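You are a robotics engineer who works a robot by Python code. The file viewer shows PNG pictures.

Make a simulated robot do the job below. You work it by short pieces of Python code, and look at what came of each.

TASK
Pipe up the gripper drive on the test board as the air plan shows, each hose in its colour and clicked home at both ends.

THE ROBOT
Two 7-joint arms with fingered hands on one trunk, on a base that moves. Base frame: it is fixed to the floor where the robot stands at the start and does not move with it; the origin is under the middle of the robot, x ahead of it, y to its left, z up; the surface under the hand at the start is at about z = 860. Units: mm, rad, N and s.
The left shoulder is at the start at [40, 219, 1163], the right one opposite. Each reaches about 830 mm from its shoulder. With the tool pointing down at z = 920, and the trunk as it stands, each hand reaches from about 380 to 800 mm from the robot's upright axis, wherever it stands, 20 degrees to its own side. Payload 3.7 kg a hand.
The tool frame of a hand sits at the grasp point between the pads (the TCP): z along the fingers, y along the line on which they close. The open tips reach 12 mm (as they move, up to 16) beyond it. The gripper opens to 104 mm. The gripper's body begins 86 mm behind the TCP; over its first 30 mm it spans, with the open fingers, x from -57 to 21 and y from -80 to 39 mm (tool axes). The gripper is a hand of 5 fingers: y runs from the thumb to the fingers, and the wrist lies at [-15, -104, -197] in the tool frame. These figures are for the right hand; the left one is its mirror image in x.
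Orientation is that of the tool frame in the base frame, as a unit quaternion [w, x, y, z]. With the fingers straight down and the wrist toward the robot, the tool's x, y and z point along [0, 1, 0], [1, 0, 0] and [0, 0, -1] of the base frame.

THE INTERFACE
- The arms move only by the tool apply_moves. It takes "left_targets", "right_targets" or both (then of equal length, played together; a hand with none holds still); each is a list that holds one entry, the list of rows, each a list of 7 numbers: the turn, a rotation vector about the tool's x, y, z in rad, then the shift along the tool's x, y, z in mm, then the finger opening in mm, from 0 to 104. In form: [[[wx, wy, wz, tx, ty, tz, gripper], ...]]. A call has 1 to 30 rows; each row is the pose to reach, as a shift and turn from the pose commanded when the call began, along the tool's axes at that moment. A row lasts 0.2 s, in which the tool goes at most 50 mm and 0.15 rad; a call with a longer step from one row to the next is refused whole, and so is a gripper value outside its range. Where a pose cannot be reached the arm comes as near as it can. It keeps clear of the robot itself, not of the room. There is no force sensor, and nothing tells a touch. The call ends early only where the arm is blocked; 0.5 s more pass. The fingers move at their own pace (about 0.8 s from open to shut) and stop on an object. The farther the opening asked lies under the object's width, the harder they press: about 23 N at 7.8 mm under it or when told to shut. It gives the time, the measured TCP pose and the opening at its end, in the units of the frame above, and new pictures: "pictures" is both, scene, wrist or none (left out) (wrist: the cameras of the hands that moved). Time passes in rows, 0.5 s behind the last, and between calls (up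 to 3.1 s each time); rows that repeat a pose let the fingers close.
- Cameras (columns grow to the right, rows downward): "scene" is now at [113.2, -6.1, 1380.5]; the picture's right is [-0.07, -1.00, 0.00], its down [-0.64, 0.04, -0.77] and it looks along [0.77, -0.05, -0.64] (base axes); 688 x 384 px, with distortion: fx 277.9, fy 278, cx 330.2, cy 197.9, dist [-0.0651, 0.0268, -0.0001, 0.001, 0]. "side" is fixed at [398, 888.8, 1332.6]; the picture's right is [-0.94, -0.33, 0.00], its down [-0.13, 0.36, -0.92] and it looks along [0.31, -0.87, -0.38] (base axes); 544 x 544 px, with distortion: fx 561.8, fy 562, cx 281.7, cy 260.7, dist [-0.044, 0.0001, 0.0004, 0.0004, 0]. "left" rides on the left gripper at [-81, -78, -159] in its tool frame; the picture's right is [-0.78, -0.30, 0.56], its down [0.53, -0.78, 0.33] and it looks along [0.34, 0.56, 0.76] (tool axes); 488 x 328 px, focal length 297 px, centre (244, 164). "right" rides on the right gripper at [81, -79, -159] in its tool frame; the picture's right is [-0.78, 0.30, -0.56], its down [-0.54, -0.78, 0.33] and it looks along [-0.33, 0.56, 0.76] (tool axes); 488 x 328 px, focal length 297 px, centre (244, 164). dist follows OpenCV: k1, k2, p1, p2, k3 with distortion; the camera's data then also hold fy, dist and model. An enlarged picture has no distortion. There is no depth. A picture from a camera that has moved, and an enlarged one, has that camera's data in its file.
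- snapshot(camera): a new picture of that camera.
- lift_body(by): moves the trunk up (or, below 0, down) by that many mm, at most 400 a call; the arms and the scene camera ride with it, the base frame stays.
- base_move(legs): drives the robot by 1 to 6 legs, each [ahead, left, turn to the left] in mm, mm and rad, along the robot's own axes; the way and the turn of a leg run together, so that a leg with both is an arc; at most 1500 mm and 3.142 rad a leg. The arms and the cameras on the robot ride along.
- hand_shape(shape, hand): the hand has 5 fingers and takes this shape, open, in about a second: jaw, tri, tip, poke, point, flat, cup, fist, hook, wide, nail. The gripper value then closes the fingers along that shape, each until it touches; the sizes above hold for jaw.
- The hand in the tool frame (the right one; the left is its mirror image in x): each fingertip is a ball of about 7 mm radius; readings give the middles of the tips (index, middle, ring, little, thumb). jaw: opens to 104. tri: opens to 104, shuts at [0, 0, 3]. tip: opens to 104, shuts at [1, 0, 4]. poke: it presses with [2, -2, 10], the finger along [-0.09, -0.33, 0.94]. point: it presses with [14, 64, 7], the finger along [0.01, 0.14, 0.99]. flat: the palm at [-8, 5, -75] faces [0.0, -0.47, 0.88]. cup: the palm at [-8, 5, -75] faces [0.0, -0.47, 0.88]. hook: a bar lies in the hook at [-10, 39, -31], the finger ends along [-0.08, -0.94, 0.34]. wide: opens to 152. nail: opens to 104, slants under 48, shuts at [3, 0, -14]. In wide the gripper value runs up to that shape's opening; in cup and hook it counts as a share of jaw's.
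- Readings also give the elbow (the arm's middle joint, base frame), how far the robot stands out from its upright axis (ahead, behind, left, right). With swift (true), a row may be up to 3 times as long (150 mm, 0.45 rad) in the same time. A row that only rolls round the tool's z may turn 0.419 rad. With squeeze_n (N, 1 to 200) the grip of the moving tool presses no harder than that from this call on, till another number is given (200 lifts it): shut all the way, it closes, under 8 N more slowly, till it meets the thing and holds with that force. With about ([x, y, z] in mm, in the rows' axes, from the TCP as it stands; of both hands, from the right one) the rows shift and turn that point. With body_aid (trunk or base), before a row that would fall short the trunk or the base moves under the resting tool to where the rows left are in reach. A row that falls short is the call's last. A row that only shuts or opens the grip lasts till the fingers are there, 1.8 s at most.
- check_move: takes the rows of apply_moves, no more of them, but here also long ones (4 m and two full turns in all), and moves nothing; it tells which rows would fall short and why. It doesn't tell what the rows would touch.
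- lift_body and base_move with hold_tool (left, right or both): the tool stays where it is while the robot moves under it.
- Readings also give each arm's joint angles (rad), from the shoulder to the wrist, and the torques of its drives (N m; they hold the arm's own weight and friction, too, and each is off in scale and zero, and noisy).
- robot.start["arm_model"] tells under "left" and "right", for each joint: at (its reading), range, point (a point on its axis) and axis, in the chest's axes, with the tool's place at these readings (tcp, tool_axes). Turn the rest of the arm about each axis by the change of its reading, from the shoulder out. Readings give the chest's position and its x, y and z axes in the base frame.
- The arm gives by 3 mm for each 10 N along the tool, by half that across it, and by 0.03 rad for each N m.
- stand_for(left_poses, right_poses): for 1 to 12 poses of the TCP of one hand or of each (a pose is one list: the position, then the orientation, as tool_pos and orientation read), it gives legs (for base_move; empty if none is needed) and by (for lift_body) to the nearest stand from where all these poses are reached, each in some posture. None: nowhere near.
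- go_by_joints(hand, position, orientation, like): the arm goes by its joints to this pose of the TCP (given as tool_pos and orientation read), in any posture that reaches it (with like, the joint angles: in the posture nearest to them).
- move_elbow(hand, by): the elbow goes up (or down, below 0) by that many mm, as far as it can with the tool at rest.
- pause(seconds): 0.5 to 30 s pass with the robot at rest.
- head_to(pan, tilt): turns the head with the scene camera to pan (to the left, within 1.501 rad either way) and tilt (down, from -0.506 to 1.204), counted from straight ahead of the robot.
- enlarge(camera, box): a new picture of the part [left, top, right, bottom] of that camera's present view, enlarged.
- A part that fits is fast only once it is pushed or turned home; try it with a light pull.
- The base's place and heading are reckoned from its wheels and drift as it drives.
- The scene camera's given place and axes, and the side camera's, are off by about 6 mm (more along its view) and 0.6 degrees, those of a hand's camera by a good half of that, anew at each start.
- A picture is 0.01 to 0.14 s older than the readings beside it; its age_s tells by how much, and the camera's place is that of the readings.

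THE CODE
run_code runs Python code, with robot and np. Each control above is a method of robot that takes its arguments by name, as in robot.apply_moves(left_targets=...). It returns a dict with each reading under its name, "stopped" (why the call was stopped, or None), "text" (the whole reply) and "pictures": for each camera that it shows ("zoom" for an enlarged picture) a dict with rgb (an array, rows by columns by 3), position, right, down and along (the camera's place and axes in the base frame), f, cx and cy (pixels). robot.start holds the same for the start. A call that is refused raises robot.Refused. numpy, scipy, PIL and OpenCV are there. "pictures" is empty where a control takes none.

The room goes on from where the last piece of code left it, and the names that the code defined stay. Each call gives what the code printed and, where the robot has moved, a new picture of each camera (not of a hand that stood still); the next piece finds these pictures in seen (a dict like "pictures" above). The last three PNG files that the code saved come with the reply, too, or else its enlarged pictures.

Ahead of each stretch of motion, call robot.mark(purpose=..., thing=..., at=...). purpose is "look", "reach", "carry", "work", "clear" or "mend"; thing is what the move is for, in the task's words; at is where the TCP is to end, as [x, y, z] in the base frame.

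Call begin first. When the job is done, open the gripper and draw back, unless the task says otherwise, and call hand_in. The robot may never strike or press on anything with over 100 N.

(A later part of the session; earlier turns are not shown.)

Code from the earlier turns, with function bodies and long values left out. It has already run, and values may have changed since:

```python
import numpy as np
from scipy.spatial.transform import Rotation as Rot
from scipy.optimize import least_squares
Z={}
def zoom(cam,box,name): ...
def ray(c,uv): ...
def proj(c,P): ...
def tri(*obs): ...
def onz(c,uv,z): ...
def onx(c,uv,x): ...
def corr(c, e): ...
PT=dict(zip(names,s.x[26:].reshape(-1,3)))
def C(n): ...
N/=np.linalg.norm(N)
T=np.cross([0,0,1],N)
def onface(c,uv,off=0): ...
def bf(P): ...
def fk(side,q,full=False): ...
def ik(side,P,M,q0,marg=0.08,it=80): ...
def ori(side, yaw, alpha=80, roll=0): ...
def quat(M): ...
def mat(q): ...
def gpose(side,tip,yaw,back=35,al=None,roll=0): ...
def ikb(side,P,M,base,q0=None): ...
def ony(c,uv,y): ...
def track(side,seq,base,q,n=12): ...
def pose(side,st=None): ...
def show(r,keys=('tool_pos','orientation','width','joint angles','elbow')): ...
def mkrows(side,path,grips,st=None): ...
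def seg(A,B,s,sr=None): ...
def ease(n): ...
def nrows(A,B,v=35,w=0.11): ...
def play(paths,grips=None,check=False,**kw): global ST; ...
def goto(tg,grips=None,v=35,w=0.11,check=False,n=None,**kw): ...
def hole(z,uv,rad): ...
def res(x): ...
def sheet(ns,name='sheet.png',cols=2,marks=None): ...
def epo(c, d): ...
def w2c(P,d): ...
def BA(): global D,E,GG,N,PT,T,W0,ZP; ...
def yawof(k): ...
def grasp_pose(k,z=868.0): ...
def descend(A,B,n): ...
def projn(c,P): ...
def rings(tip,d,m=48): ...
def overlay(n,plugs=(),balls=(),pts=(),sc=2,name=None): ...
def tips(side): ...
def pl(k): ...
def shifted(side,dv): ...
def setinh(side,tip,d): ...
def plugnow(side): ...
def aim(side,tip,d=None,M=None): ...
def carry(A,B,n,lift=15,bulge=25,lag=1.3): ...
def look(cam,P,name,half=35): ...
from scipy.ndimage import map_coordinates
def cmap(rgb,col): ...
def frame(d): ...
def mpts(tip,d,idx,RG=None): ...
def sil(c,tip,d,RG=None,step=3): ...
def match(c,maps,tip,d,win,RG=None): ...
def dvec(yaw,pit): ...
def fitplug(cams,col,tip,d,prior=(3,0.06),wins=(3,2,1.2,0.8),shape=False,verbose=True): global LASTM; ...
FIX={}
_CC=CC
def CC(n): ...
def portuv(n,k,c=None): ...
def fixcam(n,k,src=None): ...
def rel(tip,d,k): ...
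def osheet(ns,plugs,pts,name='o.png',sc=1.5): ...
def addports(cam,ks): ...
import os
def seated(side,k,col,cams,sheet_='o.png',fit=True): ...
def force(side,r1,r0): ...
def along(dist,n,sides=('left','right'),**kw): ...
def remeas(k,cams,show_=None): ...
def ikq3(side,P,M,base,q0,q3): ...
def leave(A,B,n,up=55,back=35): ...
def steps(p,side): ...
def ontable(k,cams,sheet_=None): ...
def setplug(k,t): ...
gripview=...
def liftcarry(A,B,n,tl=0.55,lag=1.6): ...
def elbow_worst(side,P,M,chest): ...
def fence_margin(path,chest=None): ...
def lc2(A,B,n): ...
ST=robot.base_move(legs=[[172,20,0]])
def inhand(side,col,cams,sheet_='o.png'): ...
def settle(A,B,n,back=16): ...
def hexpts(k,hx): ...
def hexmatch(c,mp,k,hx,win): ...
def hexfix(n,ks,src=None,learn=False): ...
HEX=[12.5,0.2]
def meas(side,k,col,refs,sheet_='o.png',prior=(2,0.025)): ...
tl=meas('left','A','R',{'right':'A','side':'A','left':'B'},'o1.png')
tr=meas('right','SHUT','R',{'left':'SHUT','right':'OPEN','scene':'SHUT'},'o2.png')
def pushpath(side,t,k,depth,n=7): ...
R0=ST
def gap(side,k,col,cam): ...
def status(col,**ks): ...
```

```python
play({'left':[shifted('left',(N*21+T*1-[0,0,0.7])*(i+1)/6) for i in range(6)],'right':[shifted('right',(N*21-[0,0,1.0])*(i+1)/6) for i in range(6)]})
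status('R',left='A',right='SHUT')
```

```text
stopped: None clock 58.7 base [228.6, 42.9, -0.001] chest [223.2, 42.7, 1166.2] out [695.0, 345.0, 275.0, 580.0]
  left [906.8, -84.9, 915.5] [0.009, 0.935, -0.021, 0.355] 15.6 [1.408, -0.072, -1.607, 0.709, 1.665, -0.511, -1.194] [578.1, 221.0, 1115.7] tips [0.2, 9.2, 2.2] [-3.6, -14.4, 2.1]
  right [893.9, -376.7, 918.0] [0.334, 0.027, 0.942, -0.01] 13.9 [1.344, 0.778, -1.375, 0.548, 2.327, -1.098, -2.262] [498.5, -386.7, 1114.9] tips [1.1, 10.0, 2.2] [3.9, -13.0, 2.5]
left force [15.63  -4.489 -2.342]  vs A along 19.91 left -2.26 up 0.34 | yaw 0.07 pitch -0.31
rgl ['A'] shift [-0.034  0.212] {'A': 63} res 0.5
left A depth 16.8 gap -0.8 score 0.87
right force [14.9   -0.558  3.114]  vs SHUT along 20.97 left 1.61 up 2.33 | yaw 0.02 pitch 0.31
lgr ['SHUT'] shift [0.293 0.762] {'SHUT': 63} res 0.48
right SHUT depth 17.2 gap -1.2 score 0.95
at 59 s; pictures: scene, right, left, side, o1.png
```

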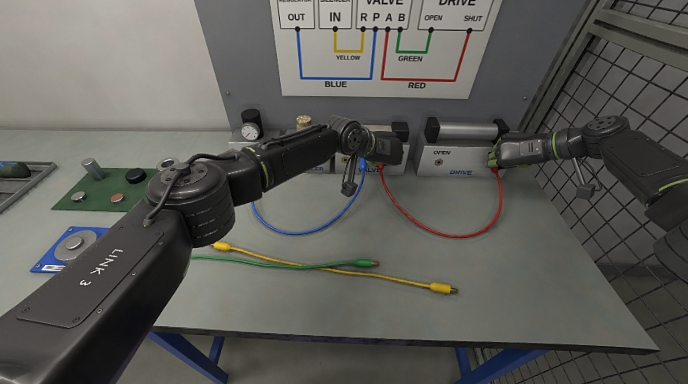

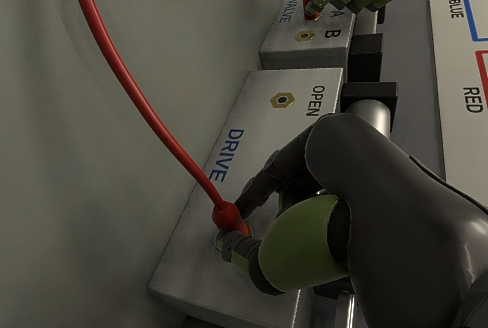

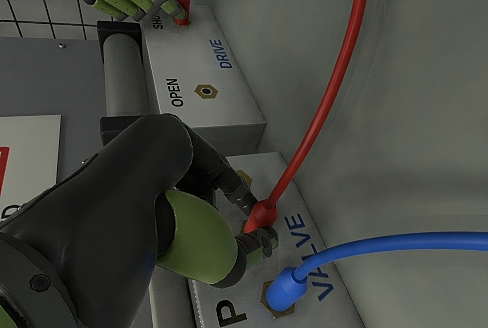

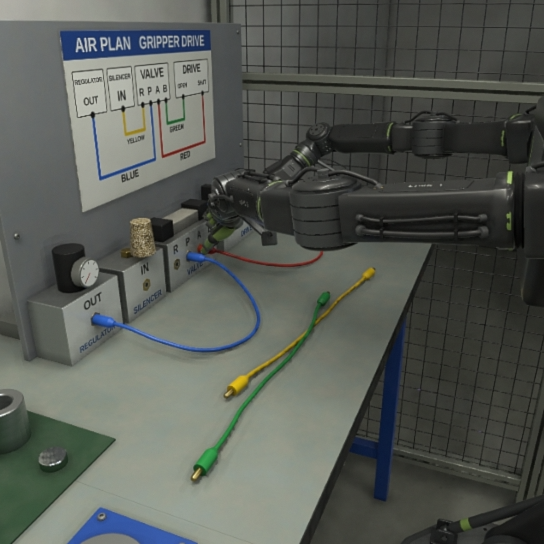

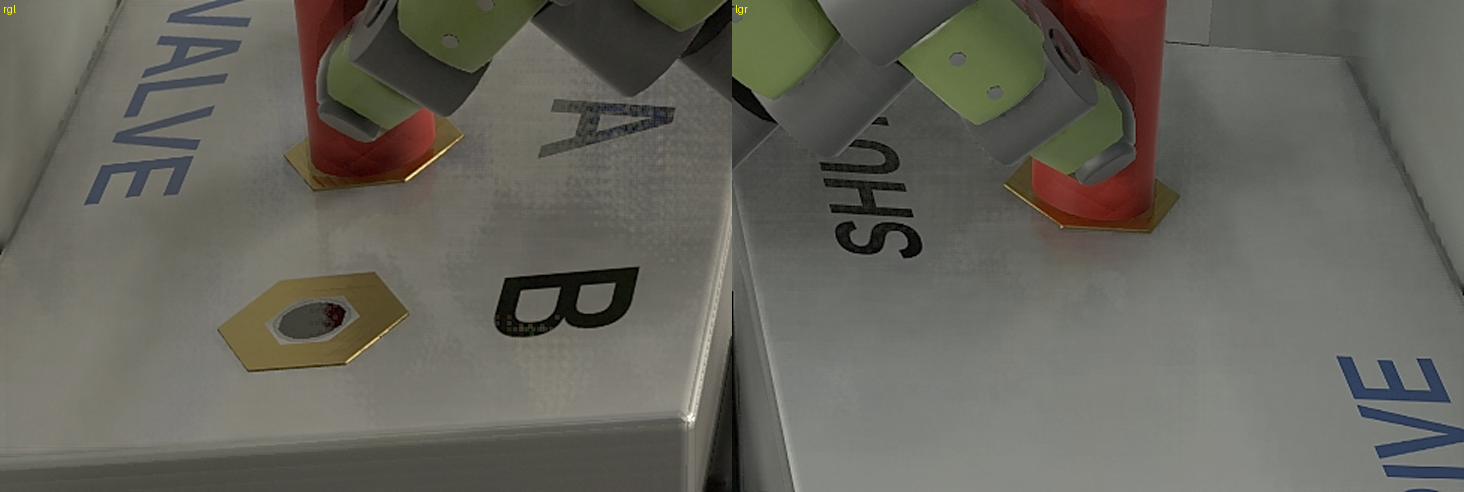

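```python
robot.mark(purpose='work',thing='red hose: light pull on both plugs',at=[float(x) for x in pose('left')[0]-N*2])
along(-18,3);status('R',left='A',right='SHUT')
G={'left':grasp_pose('GL'),'right':grasp_pose('GR')}
paths={s_:leave(pose(s_),(G[s_][0]+[0,0,80],G[s_][1]),22,up=70) for s_ in G};print([steps(paths[s_],s_) for s_ in G],fence_margin(paths['right']))
print(np.array([p[0] for p in paths['left']]).round())
r=play(paths,{'left':28,'right':28},check=True)
```

```text
stopped: None clock 59.6 base [226.1, 41.5, -0.002] chest [234.7, 38.4, 1167.6] out [690.0, 339.0, 270.0, 579.0]
  left [904.4, -81.8, 914.9] [0.011, 0.933, -0.019, 0.359] 14.6 [1.452, -0.005, -1.71, 0.866, 1.585, -0.442, -1.0] [584.9, 239.6, 1127.3] tips [-0.7, 10.4, 3.2] [-0.3, -13.8, 1.7]
  right [891.0, -377.7, 917.6] [0.34, 0.029, 0.94, -0.012] 13.0 [1.323, 0.881, -1.372, 0.747, 2.313, -1.012, -2.197] [480.8, -409.2, 1117.7] tips [0.5, 9.6, 3.2] [2.4, -12.5, 2.0]
left force [-5.153  2.798 -2.899]  vs A along 17.43 left 0.80 up 0.06 | yaw 0.20 pitch 0.21
rgl ['A'] shift [-0.24   0.955] {'A': 66} res 0.53
left A depth 17.1 gap -1.1 score 0.81
right force [-1.704  2.05  -2.875]  vs SHUT along 18.18 left 0.28 up 2.42 | yaw -0.27 pitch 1.04
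lgr ['SHUT'] shift [ 1.179 -0.565] {'SHUT': 67} res 0.38
right SHUT depth 17.3 gap -1.3 score 0.95
[(np.float64(49.290330627542865), np.float64(0.09994770916839667)), (np.float64(37.615486342142084), np.float64(0.09998092385050465))] [106, 99, 91, 81, 67, 56, 47, 42, 40, 43, 52, 69, 96, 133, 174, 215, 251, 280, 303, 319, 329, 336, 340]
[[904. -82. 915.]
 [901. -81. 922.]
 [895. -78. 930.]
 [887. -71. 940.]
 [877. -59. 949.]
 [865. -42. 958.]
 [851. -18. 965.]
 [835.  12. 971.]
 [817.  47. 976.]
 [797.  87. 978.]
 [777. 130. 979.]
 [757. 175. 979.]
 [737. 220. 977.]
 [719. 263. 974.]
 [703. 303. 970.]
 [688. 338. 967.]
 [676. 368. 963.]
 [667. 391. 960.]
 [660. 408. 957.]
 [656. 420. 955.]
 [653. 426. 953.]
 [652. 429. 952.]
 [652. 430. 951.]]
every row is in reach
left fingertips at the last pose, as now bent (base frame): [[657.0, 431.0, 950.0], [641.0, 397.0, 1002.0], [640.0, 405.0, 1018.0], [640.0, 411.0, 1030.0], [632.0, 431.0, 951.0]]
right fingertips at the last pose, as now bent (base frame): [[643.0, -17.0, 948.0], [633.0, 18.0, 1000.0], [630.0, 10.0, 1017.0], [629.0, 5.0, 1028.0], [620.0, -14.0, 948.0]]
at 60 s; pictures: scene, left, side, o1.png
```

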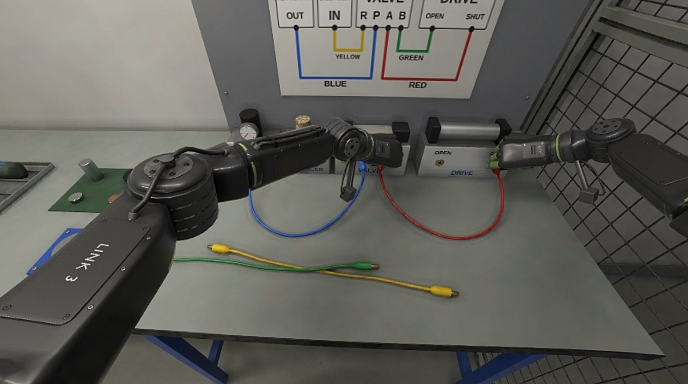

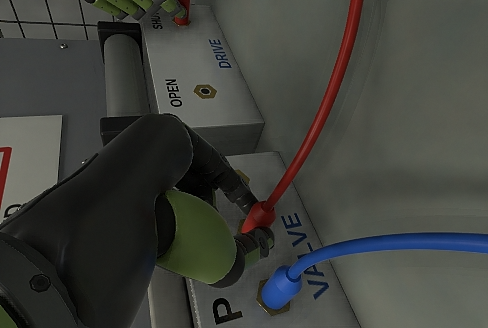

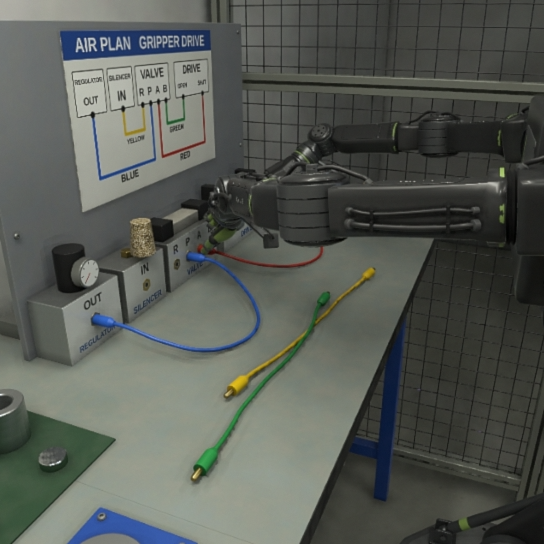

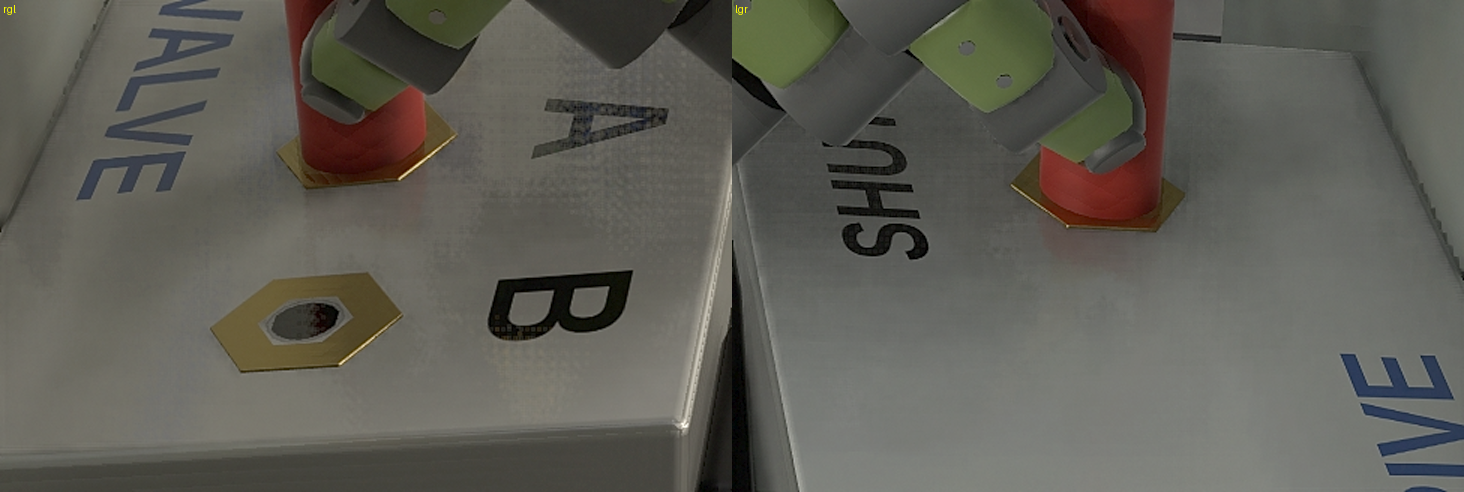

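```python
def leave(A,B,n,up=55,back=35,side_=0):
    out=[A]
    c1=A[0]+np.array([0,side_,up*1.6])-N*back*1.6;c2=B[0]+[0,0,10]
    for s_ in ease(n):
        P=(1-s_)**3*A[0]+3*(1-s_)**2*s_*c1+3*(1-s_)*s_**2*c2+s_**3*B[0]
        u=np.clip((s_-0.08)/0.92,0,1);out.append((P,seg(A,B,u)[1]))
    return out
paths={'left':leave(pose('left'),(G['left'][0]+[0,0,75],G['left'][1]),22,up=85),'right':leave(pose('right'),(G['right'][0]+[0,0,75],G['right'][1]),22,up=95,back=15,side_=50)}
print([steps(paths[s_],s_) for s_ in G],fence_margin(paths['right']));print(np.array([p[0] for p in paths['right'][:8]]).round())
r=play(paths,{'left':28,'right':28},check=True)
if 'every row is in reach' in r['text'] and min(fence_margin(paths['right']))>=45:
    robot.mark(purpose='reach',thing='green hose',at=[float(x) for x in G['left'][0]])
    play(paths,{'left':28,'right':28})
    nsL,oL=ontable('GL',['left','side']);nsR,oR=ontable('GR',['right']);print(pl('GL'),pl('GR'))
    osheet([nsL[0],nsR[0]],[oL[nsL[0]],oR[nsR[0]]],[],'o1.png')
```

```text
[(np.float64(49.32670636573182), np.float64(0.09994770916839667)), (np.float64(36.84915239251782), np.float64(0.09998092385050465))] [106, 101, 94, 86, 73, 63, 56, 52, 51, 55, 66, 84, 111, 146, 185, 222, 256, 283, 304, 319, 329, 336, 339]
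[[ 891. -378.  918.]
 [ 889. -374.  927.]
 [ 886. -368.  939.]
 [ 881. -359.  951.]
 [ 873. -347.  963.]
 [ 863. -332.  974.]
 [ 850. -313.  983.]
 [ 835. -290.  990.]]
every row is in reach
left fingertips at the last pose, as now bent (base frame): [[657.0, 431.0, 945.0], [641.0, 397.0, 997.0], [640.0, 405.0, 1013.0], [640.0, 411.0, 1025.0], [632.0, 431.0, 946.0]]
right fingertips at the last pose, as now bent (base frame): [[643.0, -17.0, 943.0], [633.0, 18.0, 995.0], [630.0, 10.0, 1012.0], [629.0, 5.0, 1023.0], [620.0, -14.0, 943.0]]
stopped: None clock 65.9 base [227.2, 43.7, -0.001] chest [229.8, 44.8, 1163.0] out [463.0, 343.0, 585.0, 277.0]
  left [645.7, 431.0, 947.9] [-0.249, 0.678, 0.641, 0.26] 27.5 [1.662, 1.258, -1.911, 2.337, 0.499, -1.606, 0.86] [384.1, 556.5, 1167.6] tips [0.1, 20.4, 3.8] [0.7, -21.4, 3.3]
  right [633.5, -14.6, 944.8] [0.246, 0.674, 0.646, -0.262] 28.5 [1.723, 0.012, -1.902, 1.869, 1.143, -2.019, 1.585] [582.4, -161.2, 1203.9] tips [0.4, 20.7, 3.5] [-0.1, -22.1, 3.4]
lqGL fit tip [655.586 467.602 867.265] yaw,pitch [86.674 -0.581] sd [0.121 0.129 0.03 ] [0.208 0.111] {'lqGL': 120} med res 0.2938751270547488
sqGL fit tip [653.96  468.156 867.268] yaw,pitch [87.788 -0.047] sd [0.061 0.103 0.03 ] [0.142 0.202] {'sqGL': 173} med res 0.25614432679705784
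rqGR fit tip [637.899 -53.165 867.258] yaw,pitch [-92.175  -0.575] sd [0.134 0.157 0.035] [0.219 0.111] {'rqGR': 119} med res 0.7753001327801184
(array([653.568, 467.304, 867.435]), array([ 0.055,  0.998, -0.005])) (array([636.522, -52.805, 867.448]), array([-0.051, -0.999, -0.001]))
at 66 s; pictures: scene, right, left, side, o1.png
```

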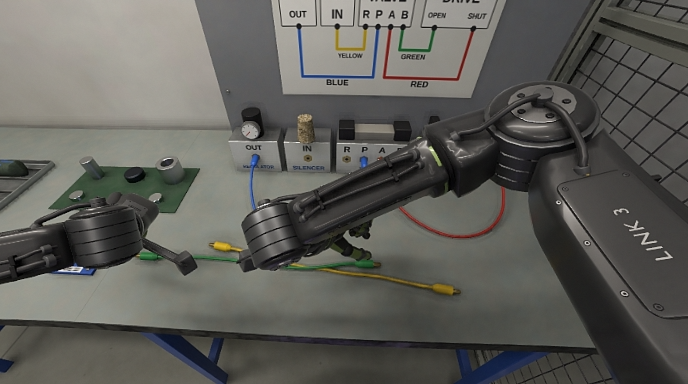

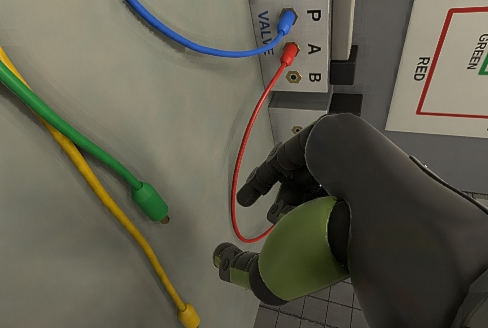

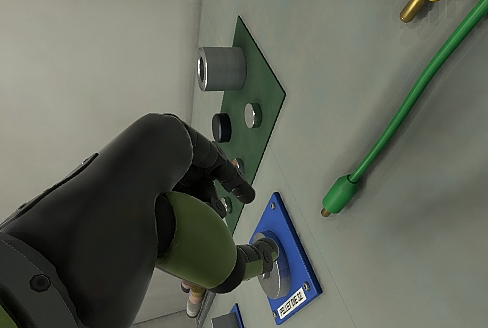

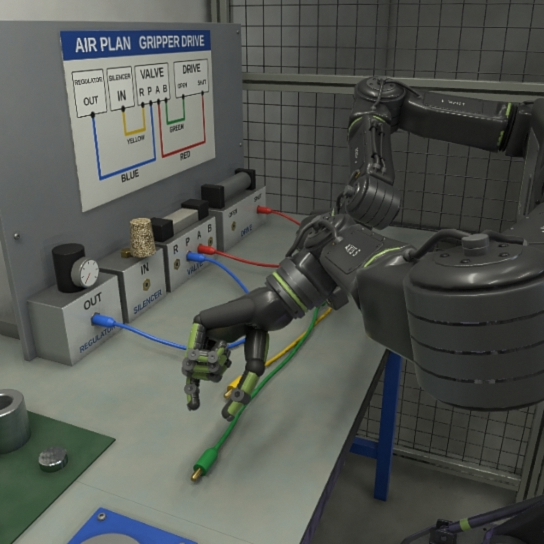

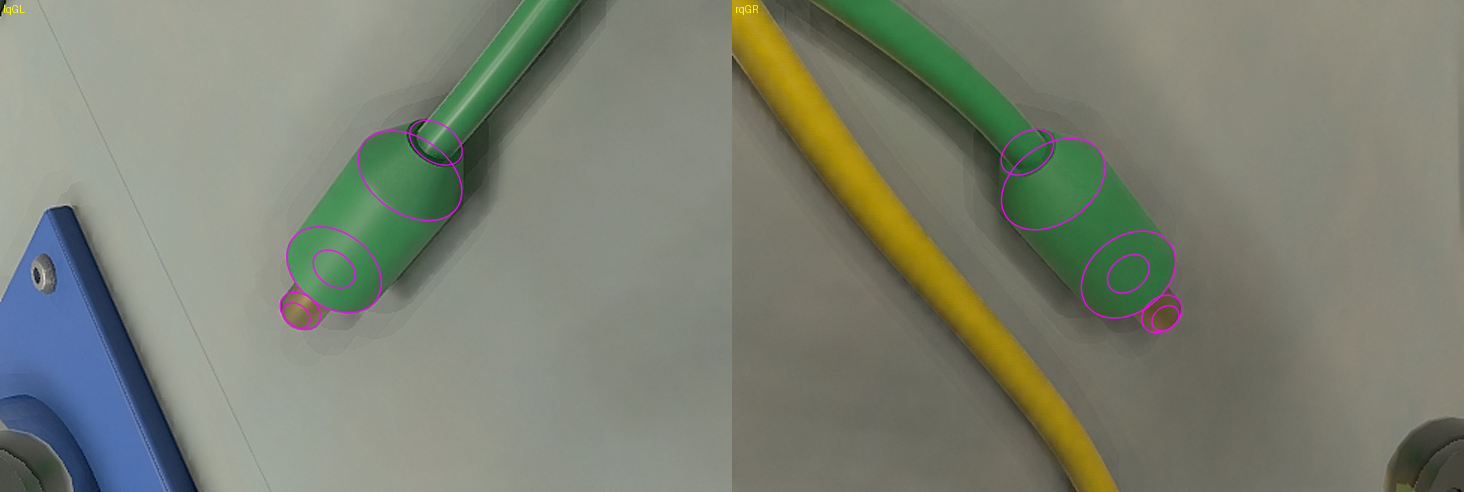

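```python
c=CC('rqGR');mp=cmap(c['rgb'],'Y');t,d=oR['rqGR'];a=np.cross([0,0,1],d)
for v in [100,140,180,220,260]:
    u=np.nonzero(mp[v]>0.6)[0];u=u[u<270];P=onz(c,(u.mean(),v),862.4);print(v,len(u),'back from tip',round((t-P)@d,1),'aside',round((P-t)@a,1))
```

```text
100 41 back from tip 77.6 aside -18.1
140 41 back from tip 65.2 aside -19.5
180 40 back from tip 51.0 aside -20.8
220 37 back from tip 34.7 aside -21.8
260 35 back from tip 17.1 aside -23.4
at 66 s; pictures: none, as the robot has not moved
```

```python
setplug('GL',(oL['lqGL'][0]-[0.5,0,0],dvec(np.radians(87.0),-0.01)));setplug('GR',(oR['rqGR'][0],dvec(np.radians(-92.6),-0.01)))
G={'left':grasp_pose('GL',867.8),'right':grasp_pose('GR',868.0)}
G['right']=(G['right'][0]+[4.5,0,0],G['right'][1]);G['left']=(G['left'][0]+[1,0,0],G['left'][1])
gl=[28]*7+[20,10,0,0];gr=[24,22,22,22,22,22,22,17,10,0,0]
paths={s_:descend(pose(s_),G[s_],6)+[G[s_]]*5 for s_ in G}
r=play(paths,{'left':gl,'right':gr},check=True)
if 'every row is in reach' in r['text']:
    play(paths,{'left':gl,'right':gr});print(tips('left'),tips('right'));gv=gripview('G')
```

```text
every row is in reach
left fingertips at the last pose, as now bent (base frame): [[676.0, 431.0, 868.0], [649.0, 405.0, 913.0], [646.0, 411.0, 929.0], [646.0, 416.0, 942.0], [633.0, 433.0, 869.0]]
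right fingertips at the last pose, as now bent (base frame): [[664.0, -20.0, 869.0], [641.0, 9.0, 912.0], [637.0, 2.0, 930.0], [636.0, -2.0, 942.0], [621.0, -17.0, 870.0]]
stopped: None clock 69.0 base [227.2, 43.7, -0.001] chest [229.6, 44.5, 1162.9] out [467.0, 343.0, 577.0, 278.0]
  left [655.2, 430.0, 871.7] [-0.246, 0.677, 0.642, 0.262] 19.2 [1.497, 1.171, -2.016, 2.213, 0.311, -1.515, 1.025] [403.5, 546.4, 1144.4] tips [-1.4, 11.6, 1.8] [-1.1, -13.8, 2.6]
  right [643.0, -16.4, 873.3] [0.245, 0.679, 0.643, -0.258] 15.1 [1.606, -0.028, -2.046, 1.77, 1.035, -1.909, 1.641] [582.9, -147.7, 1167.1] tips [2.0, 12.7, 3.3] [-0.2, -11.3, 2.4]
[array([666.8  , 429.539, 869.465]), array([641.48 , 431.676, 868.988])] [array([655.647, -17.785, 869.517]), array([631.624, -17.531, 871.63 ])]
fit tip [656.387 466.823 866.48 ] yaw,pitch [84.935 -0.431] sd [0.72  1.212 0.428] [0.793 0.627] {'l9': 57} med res 0.44034246450678705
left grip back from tip 36.292196480184344 balls above axis 2.472841633930557
fit tip [647.462 -58.534 866.382] yaw,pitch [-90.967  -0.495] sd [0.965 1.973 0.602] [1.117 0.795] {'r9': 51} med res 0.7352883657655741
right grip back from tip 40.84051880071166 balls above axis 3.8380798222925705
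at 69 s; pictures: scene, right, left, side, r9.png, l9.png, o1.png
```

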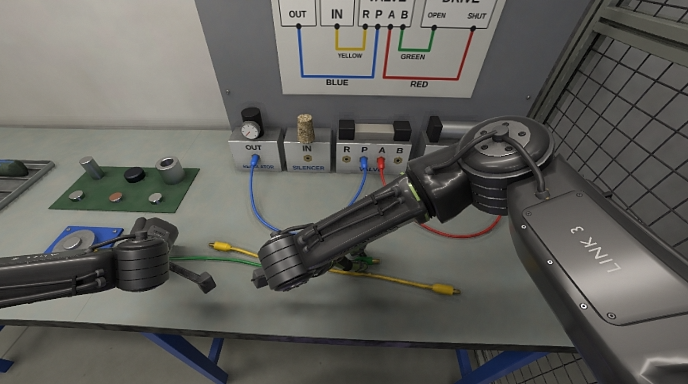

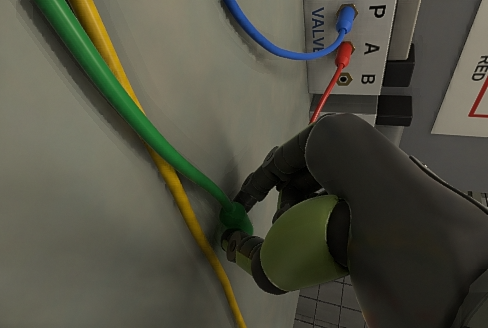

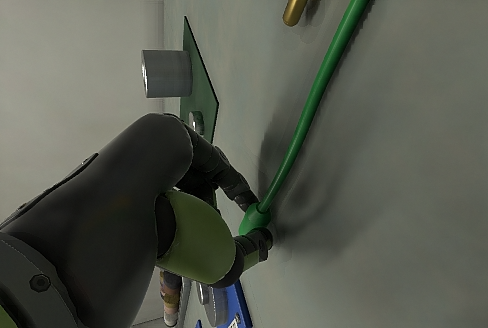

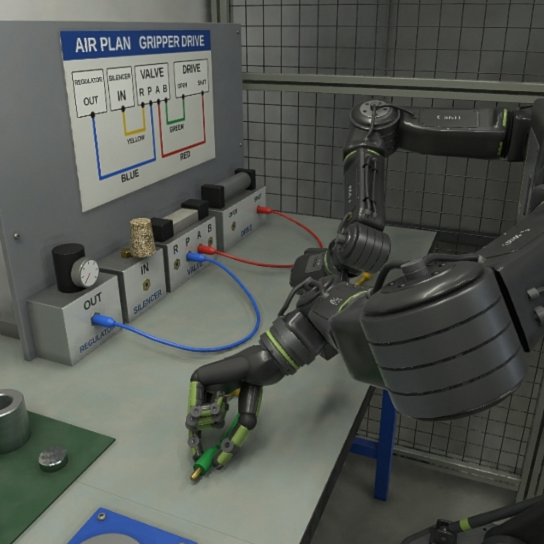

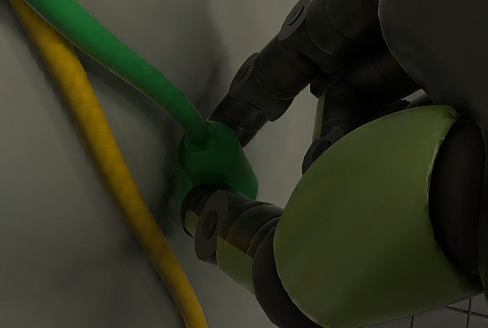

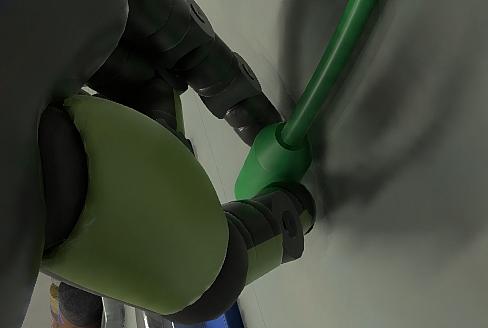

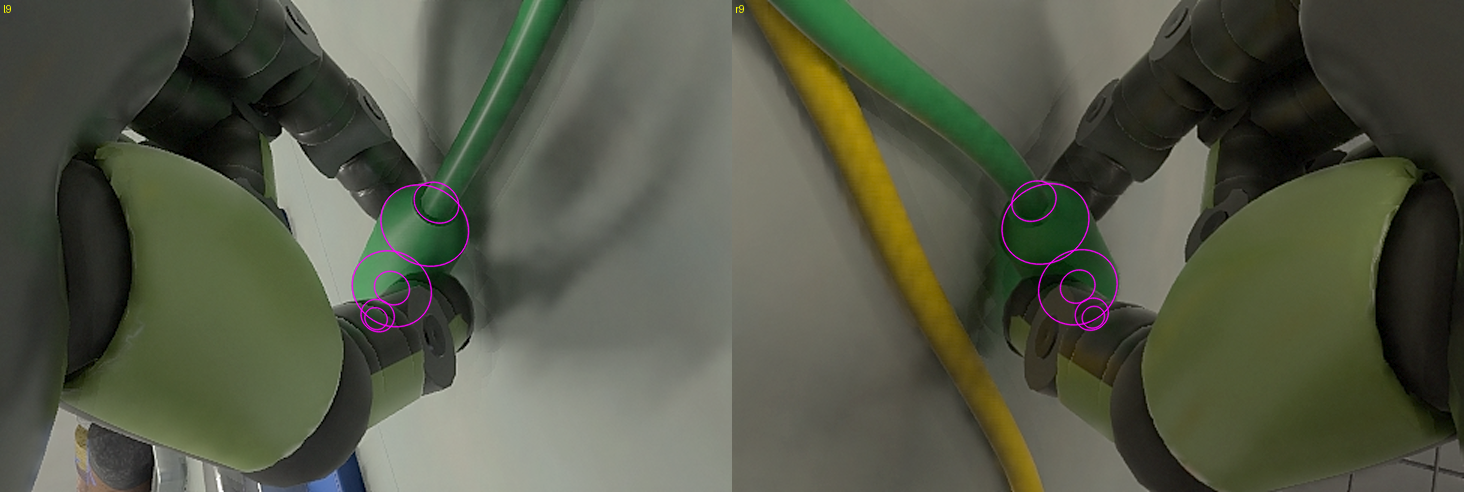

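```python
INH={'left':(np.array([24.8,-1.0,28.3]),np.array([0.743,0.0,0.67])),'right':(np.array([-26.0,0.5,28.5]),np.array([-0.75,0.01,0.66]))}
TG={'left':aim('left',PT['B']-N*14),'right':aim('right',PT['OPEN']-N*22-T*75+[0,0,5])}
def arc(A,B,n,h=125,lagx=1.0,rot=1.0,pre=25):
    p=[];S=ease(n)
    for s_ in S:
        u=np.clip((s_-0.03)/0.87,0,1);u=0.45*u+0.55*(3*u*u-2*u**3)
        P,M=seg(A,B,u,min(1,(s_/0.88))**rot);P=P.copy()
        P[0]=A[0][0]+(B[0][0]-A[0][0])*u**lagx
        up=np.sin(min(1,s_/0.25)*np.pi/2);dn=np.sin(min(1,(1-s_)/0.3)*np.pi/2)
        P[2]=A[0][2]+(B[0][2]-A[0][2])*up+h*up*dn;P-=N*pre*np.sin(np.pi*s_**3);p.append((P,M))
    return p
paths={s_:arc(pose(s_),TG[s_],27,h=115,lagx=1.0 if s_=='left' else 0.7) for s_ in TG};print([steps(paths[s_],s_) for s_ in G],fence_margin(paths['right']))
print(np.array([np.r_[a[0],b[0],np.linalg.norm(a[0]-b[0])] for a,b in zip(paths['left'],paths['right'])]).round())
r=play(paths,check=True)
```

```text
[(np.float64(41.00206097323672), np.float64(0.08526284055649394)), (np.float64(28.734076156690804), np.float64(0.08494244379477231))] [332, 327, 318, 306, 290, 271, 248, 223, 197, 170, 143, 119, 99, 82, 70, 61, 55, 52, 51, 51, 54, 58, 62, 65, 69, 73, 77]
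[[ 655.  430.  889.  643.  -16.  891.  447.]
 [ 656.  427.  910.  648.  -18.  912.  445.]
 [ 660.  418.  934.  657.  -23.  937.  441.]
 [ 664.  407.  960.  666.  -29.  964.  435.]
 [ 670.  391.  985.  676.  -37.  990.  428.]
 [ 677.  372. 1007.  686.  -47. 1012.  419.]
 [ 686.  348. 1022.  697.  -60. 1028.  408.]
 [ 696.  321. 1029.  709.  -74. 1034.  396.]
 [ 707.  291. 1029.  721.  -90. 1035.  381.]
 [ 719.  257. 1029.  733. -108. 1035.  365.]
 [ 732.  220. 1029.  745. -128. 1035.  348.]
 [ 745.  182. 1029.  756. -148. 1035.  330.]
 [ 758.  143. 1029.  767. -168. 1035.  312.]
 [ 770.  105. 1029.  777. -189. 1035.  294.]
 [ 782.   67. 1029.  786. -209. 1035.  276.]
 [ 793.   30. 1029.  793. -228. 1035.  259.]
 [ 803.   -3. 1029.  800. -246. 1035.  243.]
 [ 812.  -34. 1029.  806. -262. 1034.  229.]
 [ 821.  -60. 1024.  812. -276. 1030.  216.]
 [ 829.  -83. 1015.  817. -288. 1020.  206.]
 [ 837. -102. 1001.  823. -298. 1007.  197.]
 [ 845. -116.  985.  829. -306.  991.  191.]
 [ 852. -125.  969.  835. -311.  974.  186.]
 [ 857. -125.  952.  840. -311.  958.  186.]
 [ 862. -126.  937.  845. -311.  943.  186.]
 [ 866. -126.  924.  850. -311.  930.  186.]
 [ 870. -126.  914.  854. -312.  920.  186.]]
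every row is in reach
left fingertips at the last pose, as now bent (base frame): [[871.0, -137.0, 911.0], [839.0, -121.0, 962.0], [847.0, -118.0, 978.0], [851.0, -118.0, 989.0], [873.0, -111.0, 912.0]]
right fingertips at the last pose, as now bent (base frame): [[856.0, -298.0, 916.0], [824.0, -313.0, 968.0], [832.0, -315.0, 984.0], [837.0, -315.0, 996.0], [855.0, -322.0, 918.0]]
at 69 s; pictures: scene, side
```

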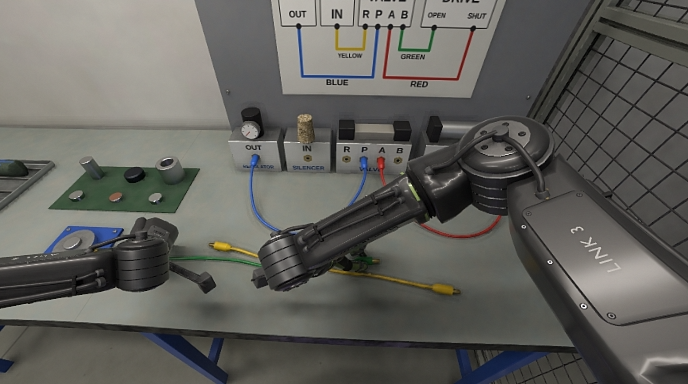

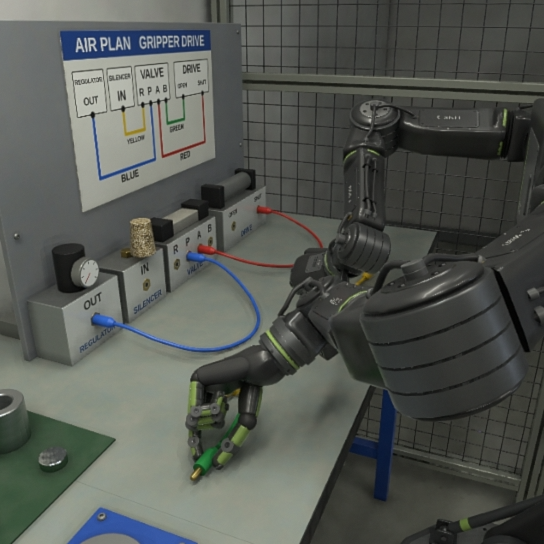

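```python
robot.mark(purpose='carry',thing='green hose to valve B and drive OPEN',at=[float(x) for x in TG['left'][0]])
play(paths)
if not ST['stopped']: tl=meas('left','B','G',{'right':'B','side':'B'},'o1.png')
```

```text
stopped: None clock 75.6 base [227.2, 43.7, -0.001] chest [231.8, 39.5, 1164.3] out [659.0, 341.0, 274.0, 550.0]
  left [871.0, -126.8, 913.5] [0.004, 0.934, -0.018, 0.357] 13.8 [1.412, -0.075, -1.628, 0.915, 1.276, -0.517, -0.74] [575.1, 219.2, 1113.5] tips [-1.5, 12.7, 4.1] [-0.7, -13.1, 1.8]
  right [855.9, -310.9, 918.8] [0.342, 0.033, 0.939, -0.013] 15.6 [1.527, 1.031, -1.789, 1.229, 2.44, -0.668, -2.032] [445.1, -440.1, 1152.8] tips [2.0, 12.7, 3.3] [1.9, -11.8, 1.9]
  vs B along -13.14 left -0.54 up -0.56 | yaw 0.34 pitch -0.21
rml ['B'] shift [-0.577  0.201] {'B': 84} res 0.62
sml ['B'] shift [-0.029  0.087] {'B': 84} res 0.25
fit tip [ 909.304 -125.444  907.752] yaw,pitch [0.425 0.754] sd [0.088 0.148 0.079] [0.298 0.145] {'rml': 90, 'sml': 70} med res 0.3599241187811229
  vs B along -12.27 left 1.19 up -1.76 | yaw 2.85 pitch 0.75
at 76 s; pictures: scene, right, left, side, o1.png
```

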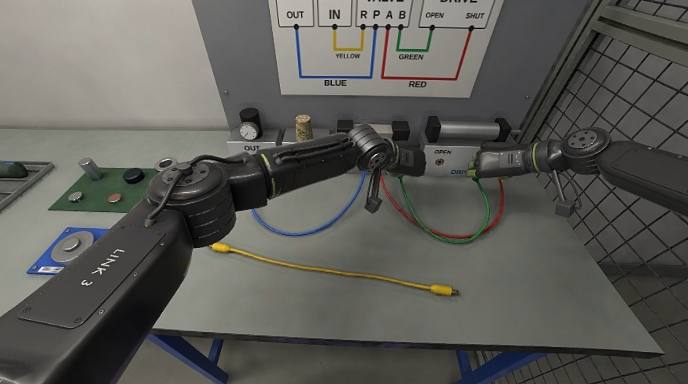

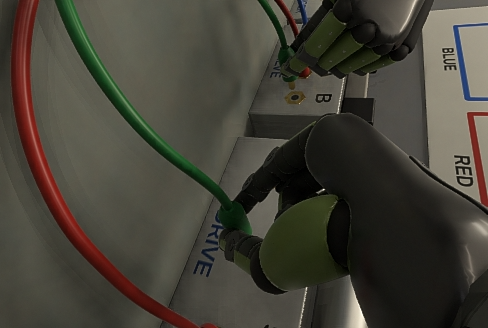

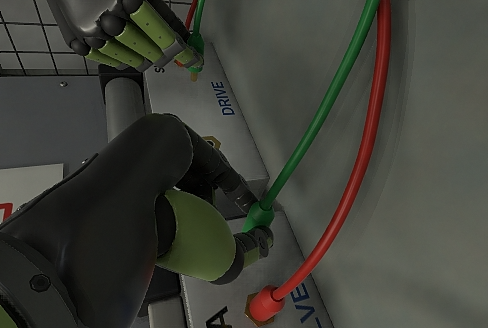

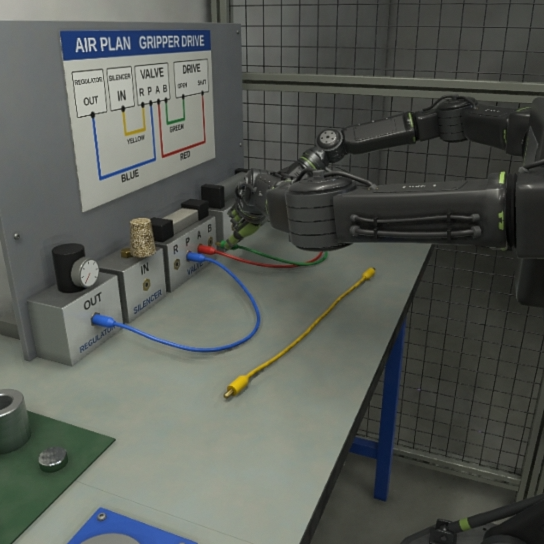

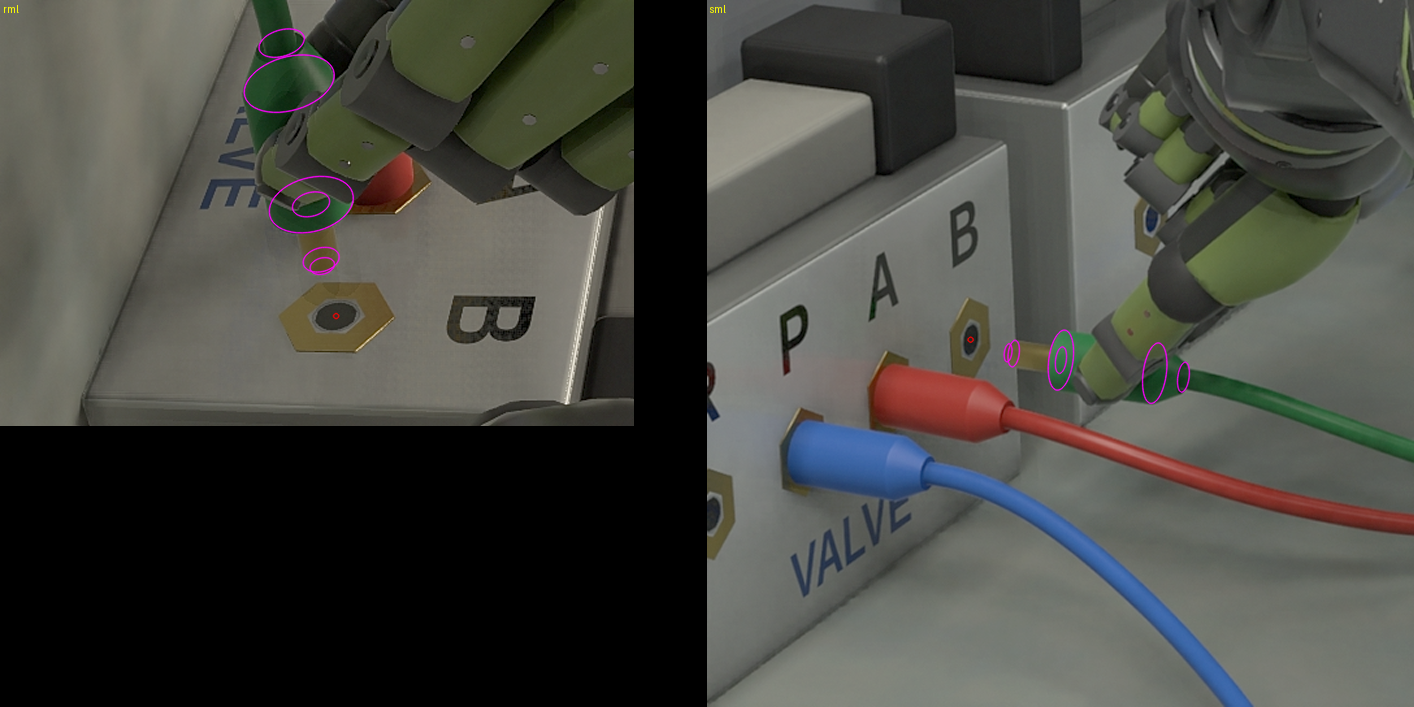

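```python
def pushpath(side,t,k,depth,n=7,rotf=0.9):
    tip,d=t;P,M=pose(side);q=tip-PT[k];a0=q@N;lat=q-a0*N;rv=np.cross(d,N)*rotf
    al=np.r_[a0+(-5-a0)*np.array([.35,.7,1]),np.linspace(-5,depth,n-2)[1:]];out=[]
    for i,a in enumerate(al):
        f=min(1,(i+1)/2);R_=Rot.from_rotvec(rv*f).as_matrix();out.append((tip-lat*f+N*(a-a0)+R_@(P-tip),R_@M))
    return out
setinh('left',*tl);R0=ST
robot.mark(purpose='work',thing='green hose: push the plug home in B',at=[float(x) for x in pose('left')[0]+N*28])
play({'left':pushpath('left',tl,'B',10)});status('G',left='B')
```

```text
stopped: None clock 77.5 base [226.9, 43.7, -0.001] chest [227.7, 40.2, 1163.9] out [675.0, 343.0, 278.0, 549.0]
  left [887.2, -129.0, 916.2] [0.016, 0.936, -0.041, 0.349] 13.8 [1.374, -0.147, -1.511, 0.707, 1.511, -0.56, -1.129] [572.8, 196.2, 1103.5] tips [-2.7, 11.1, 2.7] [-2.9, -12.1, 2.1]
  right [855.4, -309.7, 919.4] [0.344, 0.034, 0.938, -0.012] 15.6 [1.524, 1.025, -1.787, 1.218, 2.442, -0.672, -2.035] [448.7, -437.7, 1152.4] tips [2.0, 12.7, 3.3] [1.9, -11.8, 1.9]
left force [13.555 -2.751 -1.975]  vs B along 4.01 left -2.33 up 0.30 | yaw -0.10 pitch -0.19
rgl ['B'] shift [-1.126 -0.863] {'B': 78} res 0.55
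left B depth 2.0 gap 14.0 score 0.54
at 77 s; pictures: scene, left, side, o1.png
```

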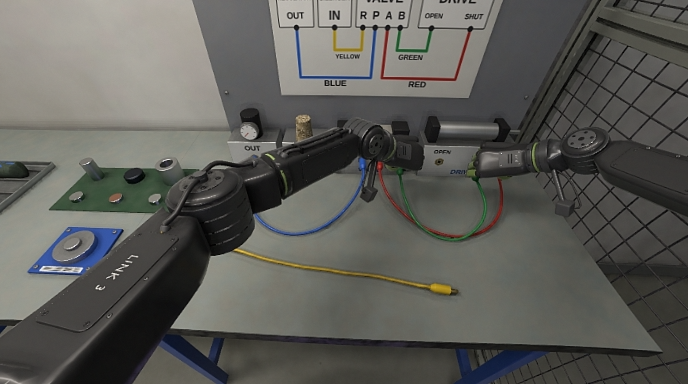

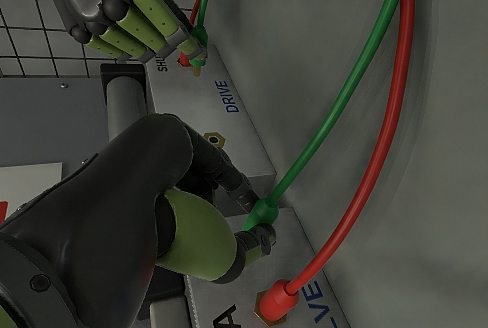

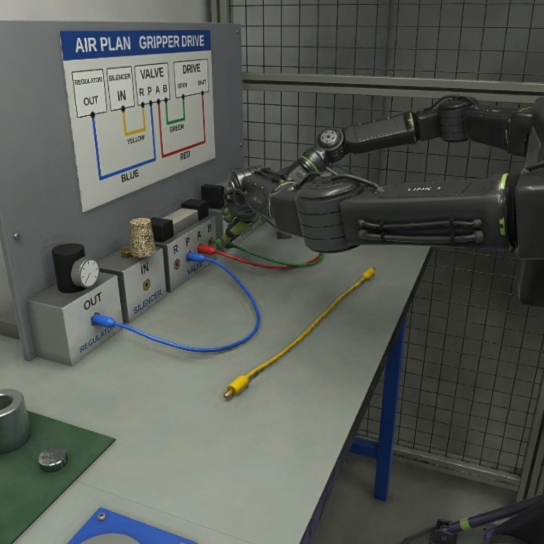

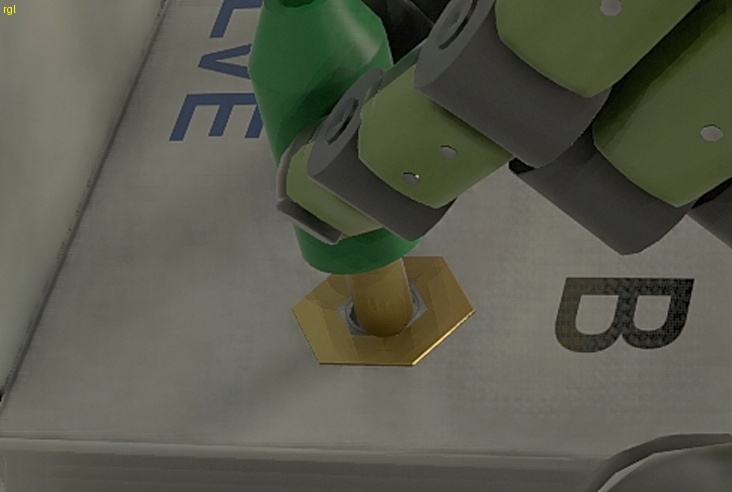

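```python
t2=meas('left','B','G',{'right':'B','side':'B'},'o1.png',prior=(3,0.05))
look('side',PT['B']-N*8,'sx',10);overlay('sx',[],[],[PT['B']],sc=2,name='o2')
```

```text
vs B along 4.01 left -2.33 up 0.30 | yaw -0.10 pitch -0.19
rml ['B'] shift [-1.131 -0.861] {'B': 78} res 0.64
sml ['B'] shift [-0.053  0.09 ] {'B': 76} res 0.14
fit tip [ 921.706 -129.649  910.963] yaw,pitch [-2.089  5.126] sd [0.106 0.218 0.101] [0.392 0.167] {'rml': 77, 'sml': 63} med res 0.45983176078307225
  vs B along 0.30 left -2.48 up 1.45 | yaw 0.34 pitch 5.13
at 77 s; pictures: o1.png, sx.png, o2.png
```

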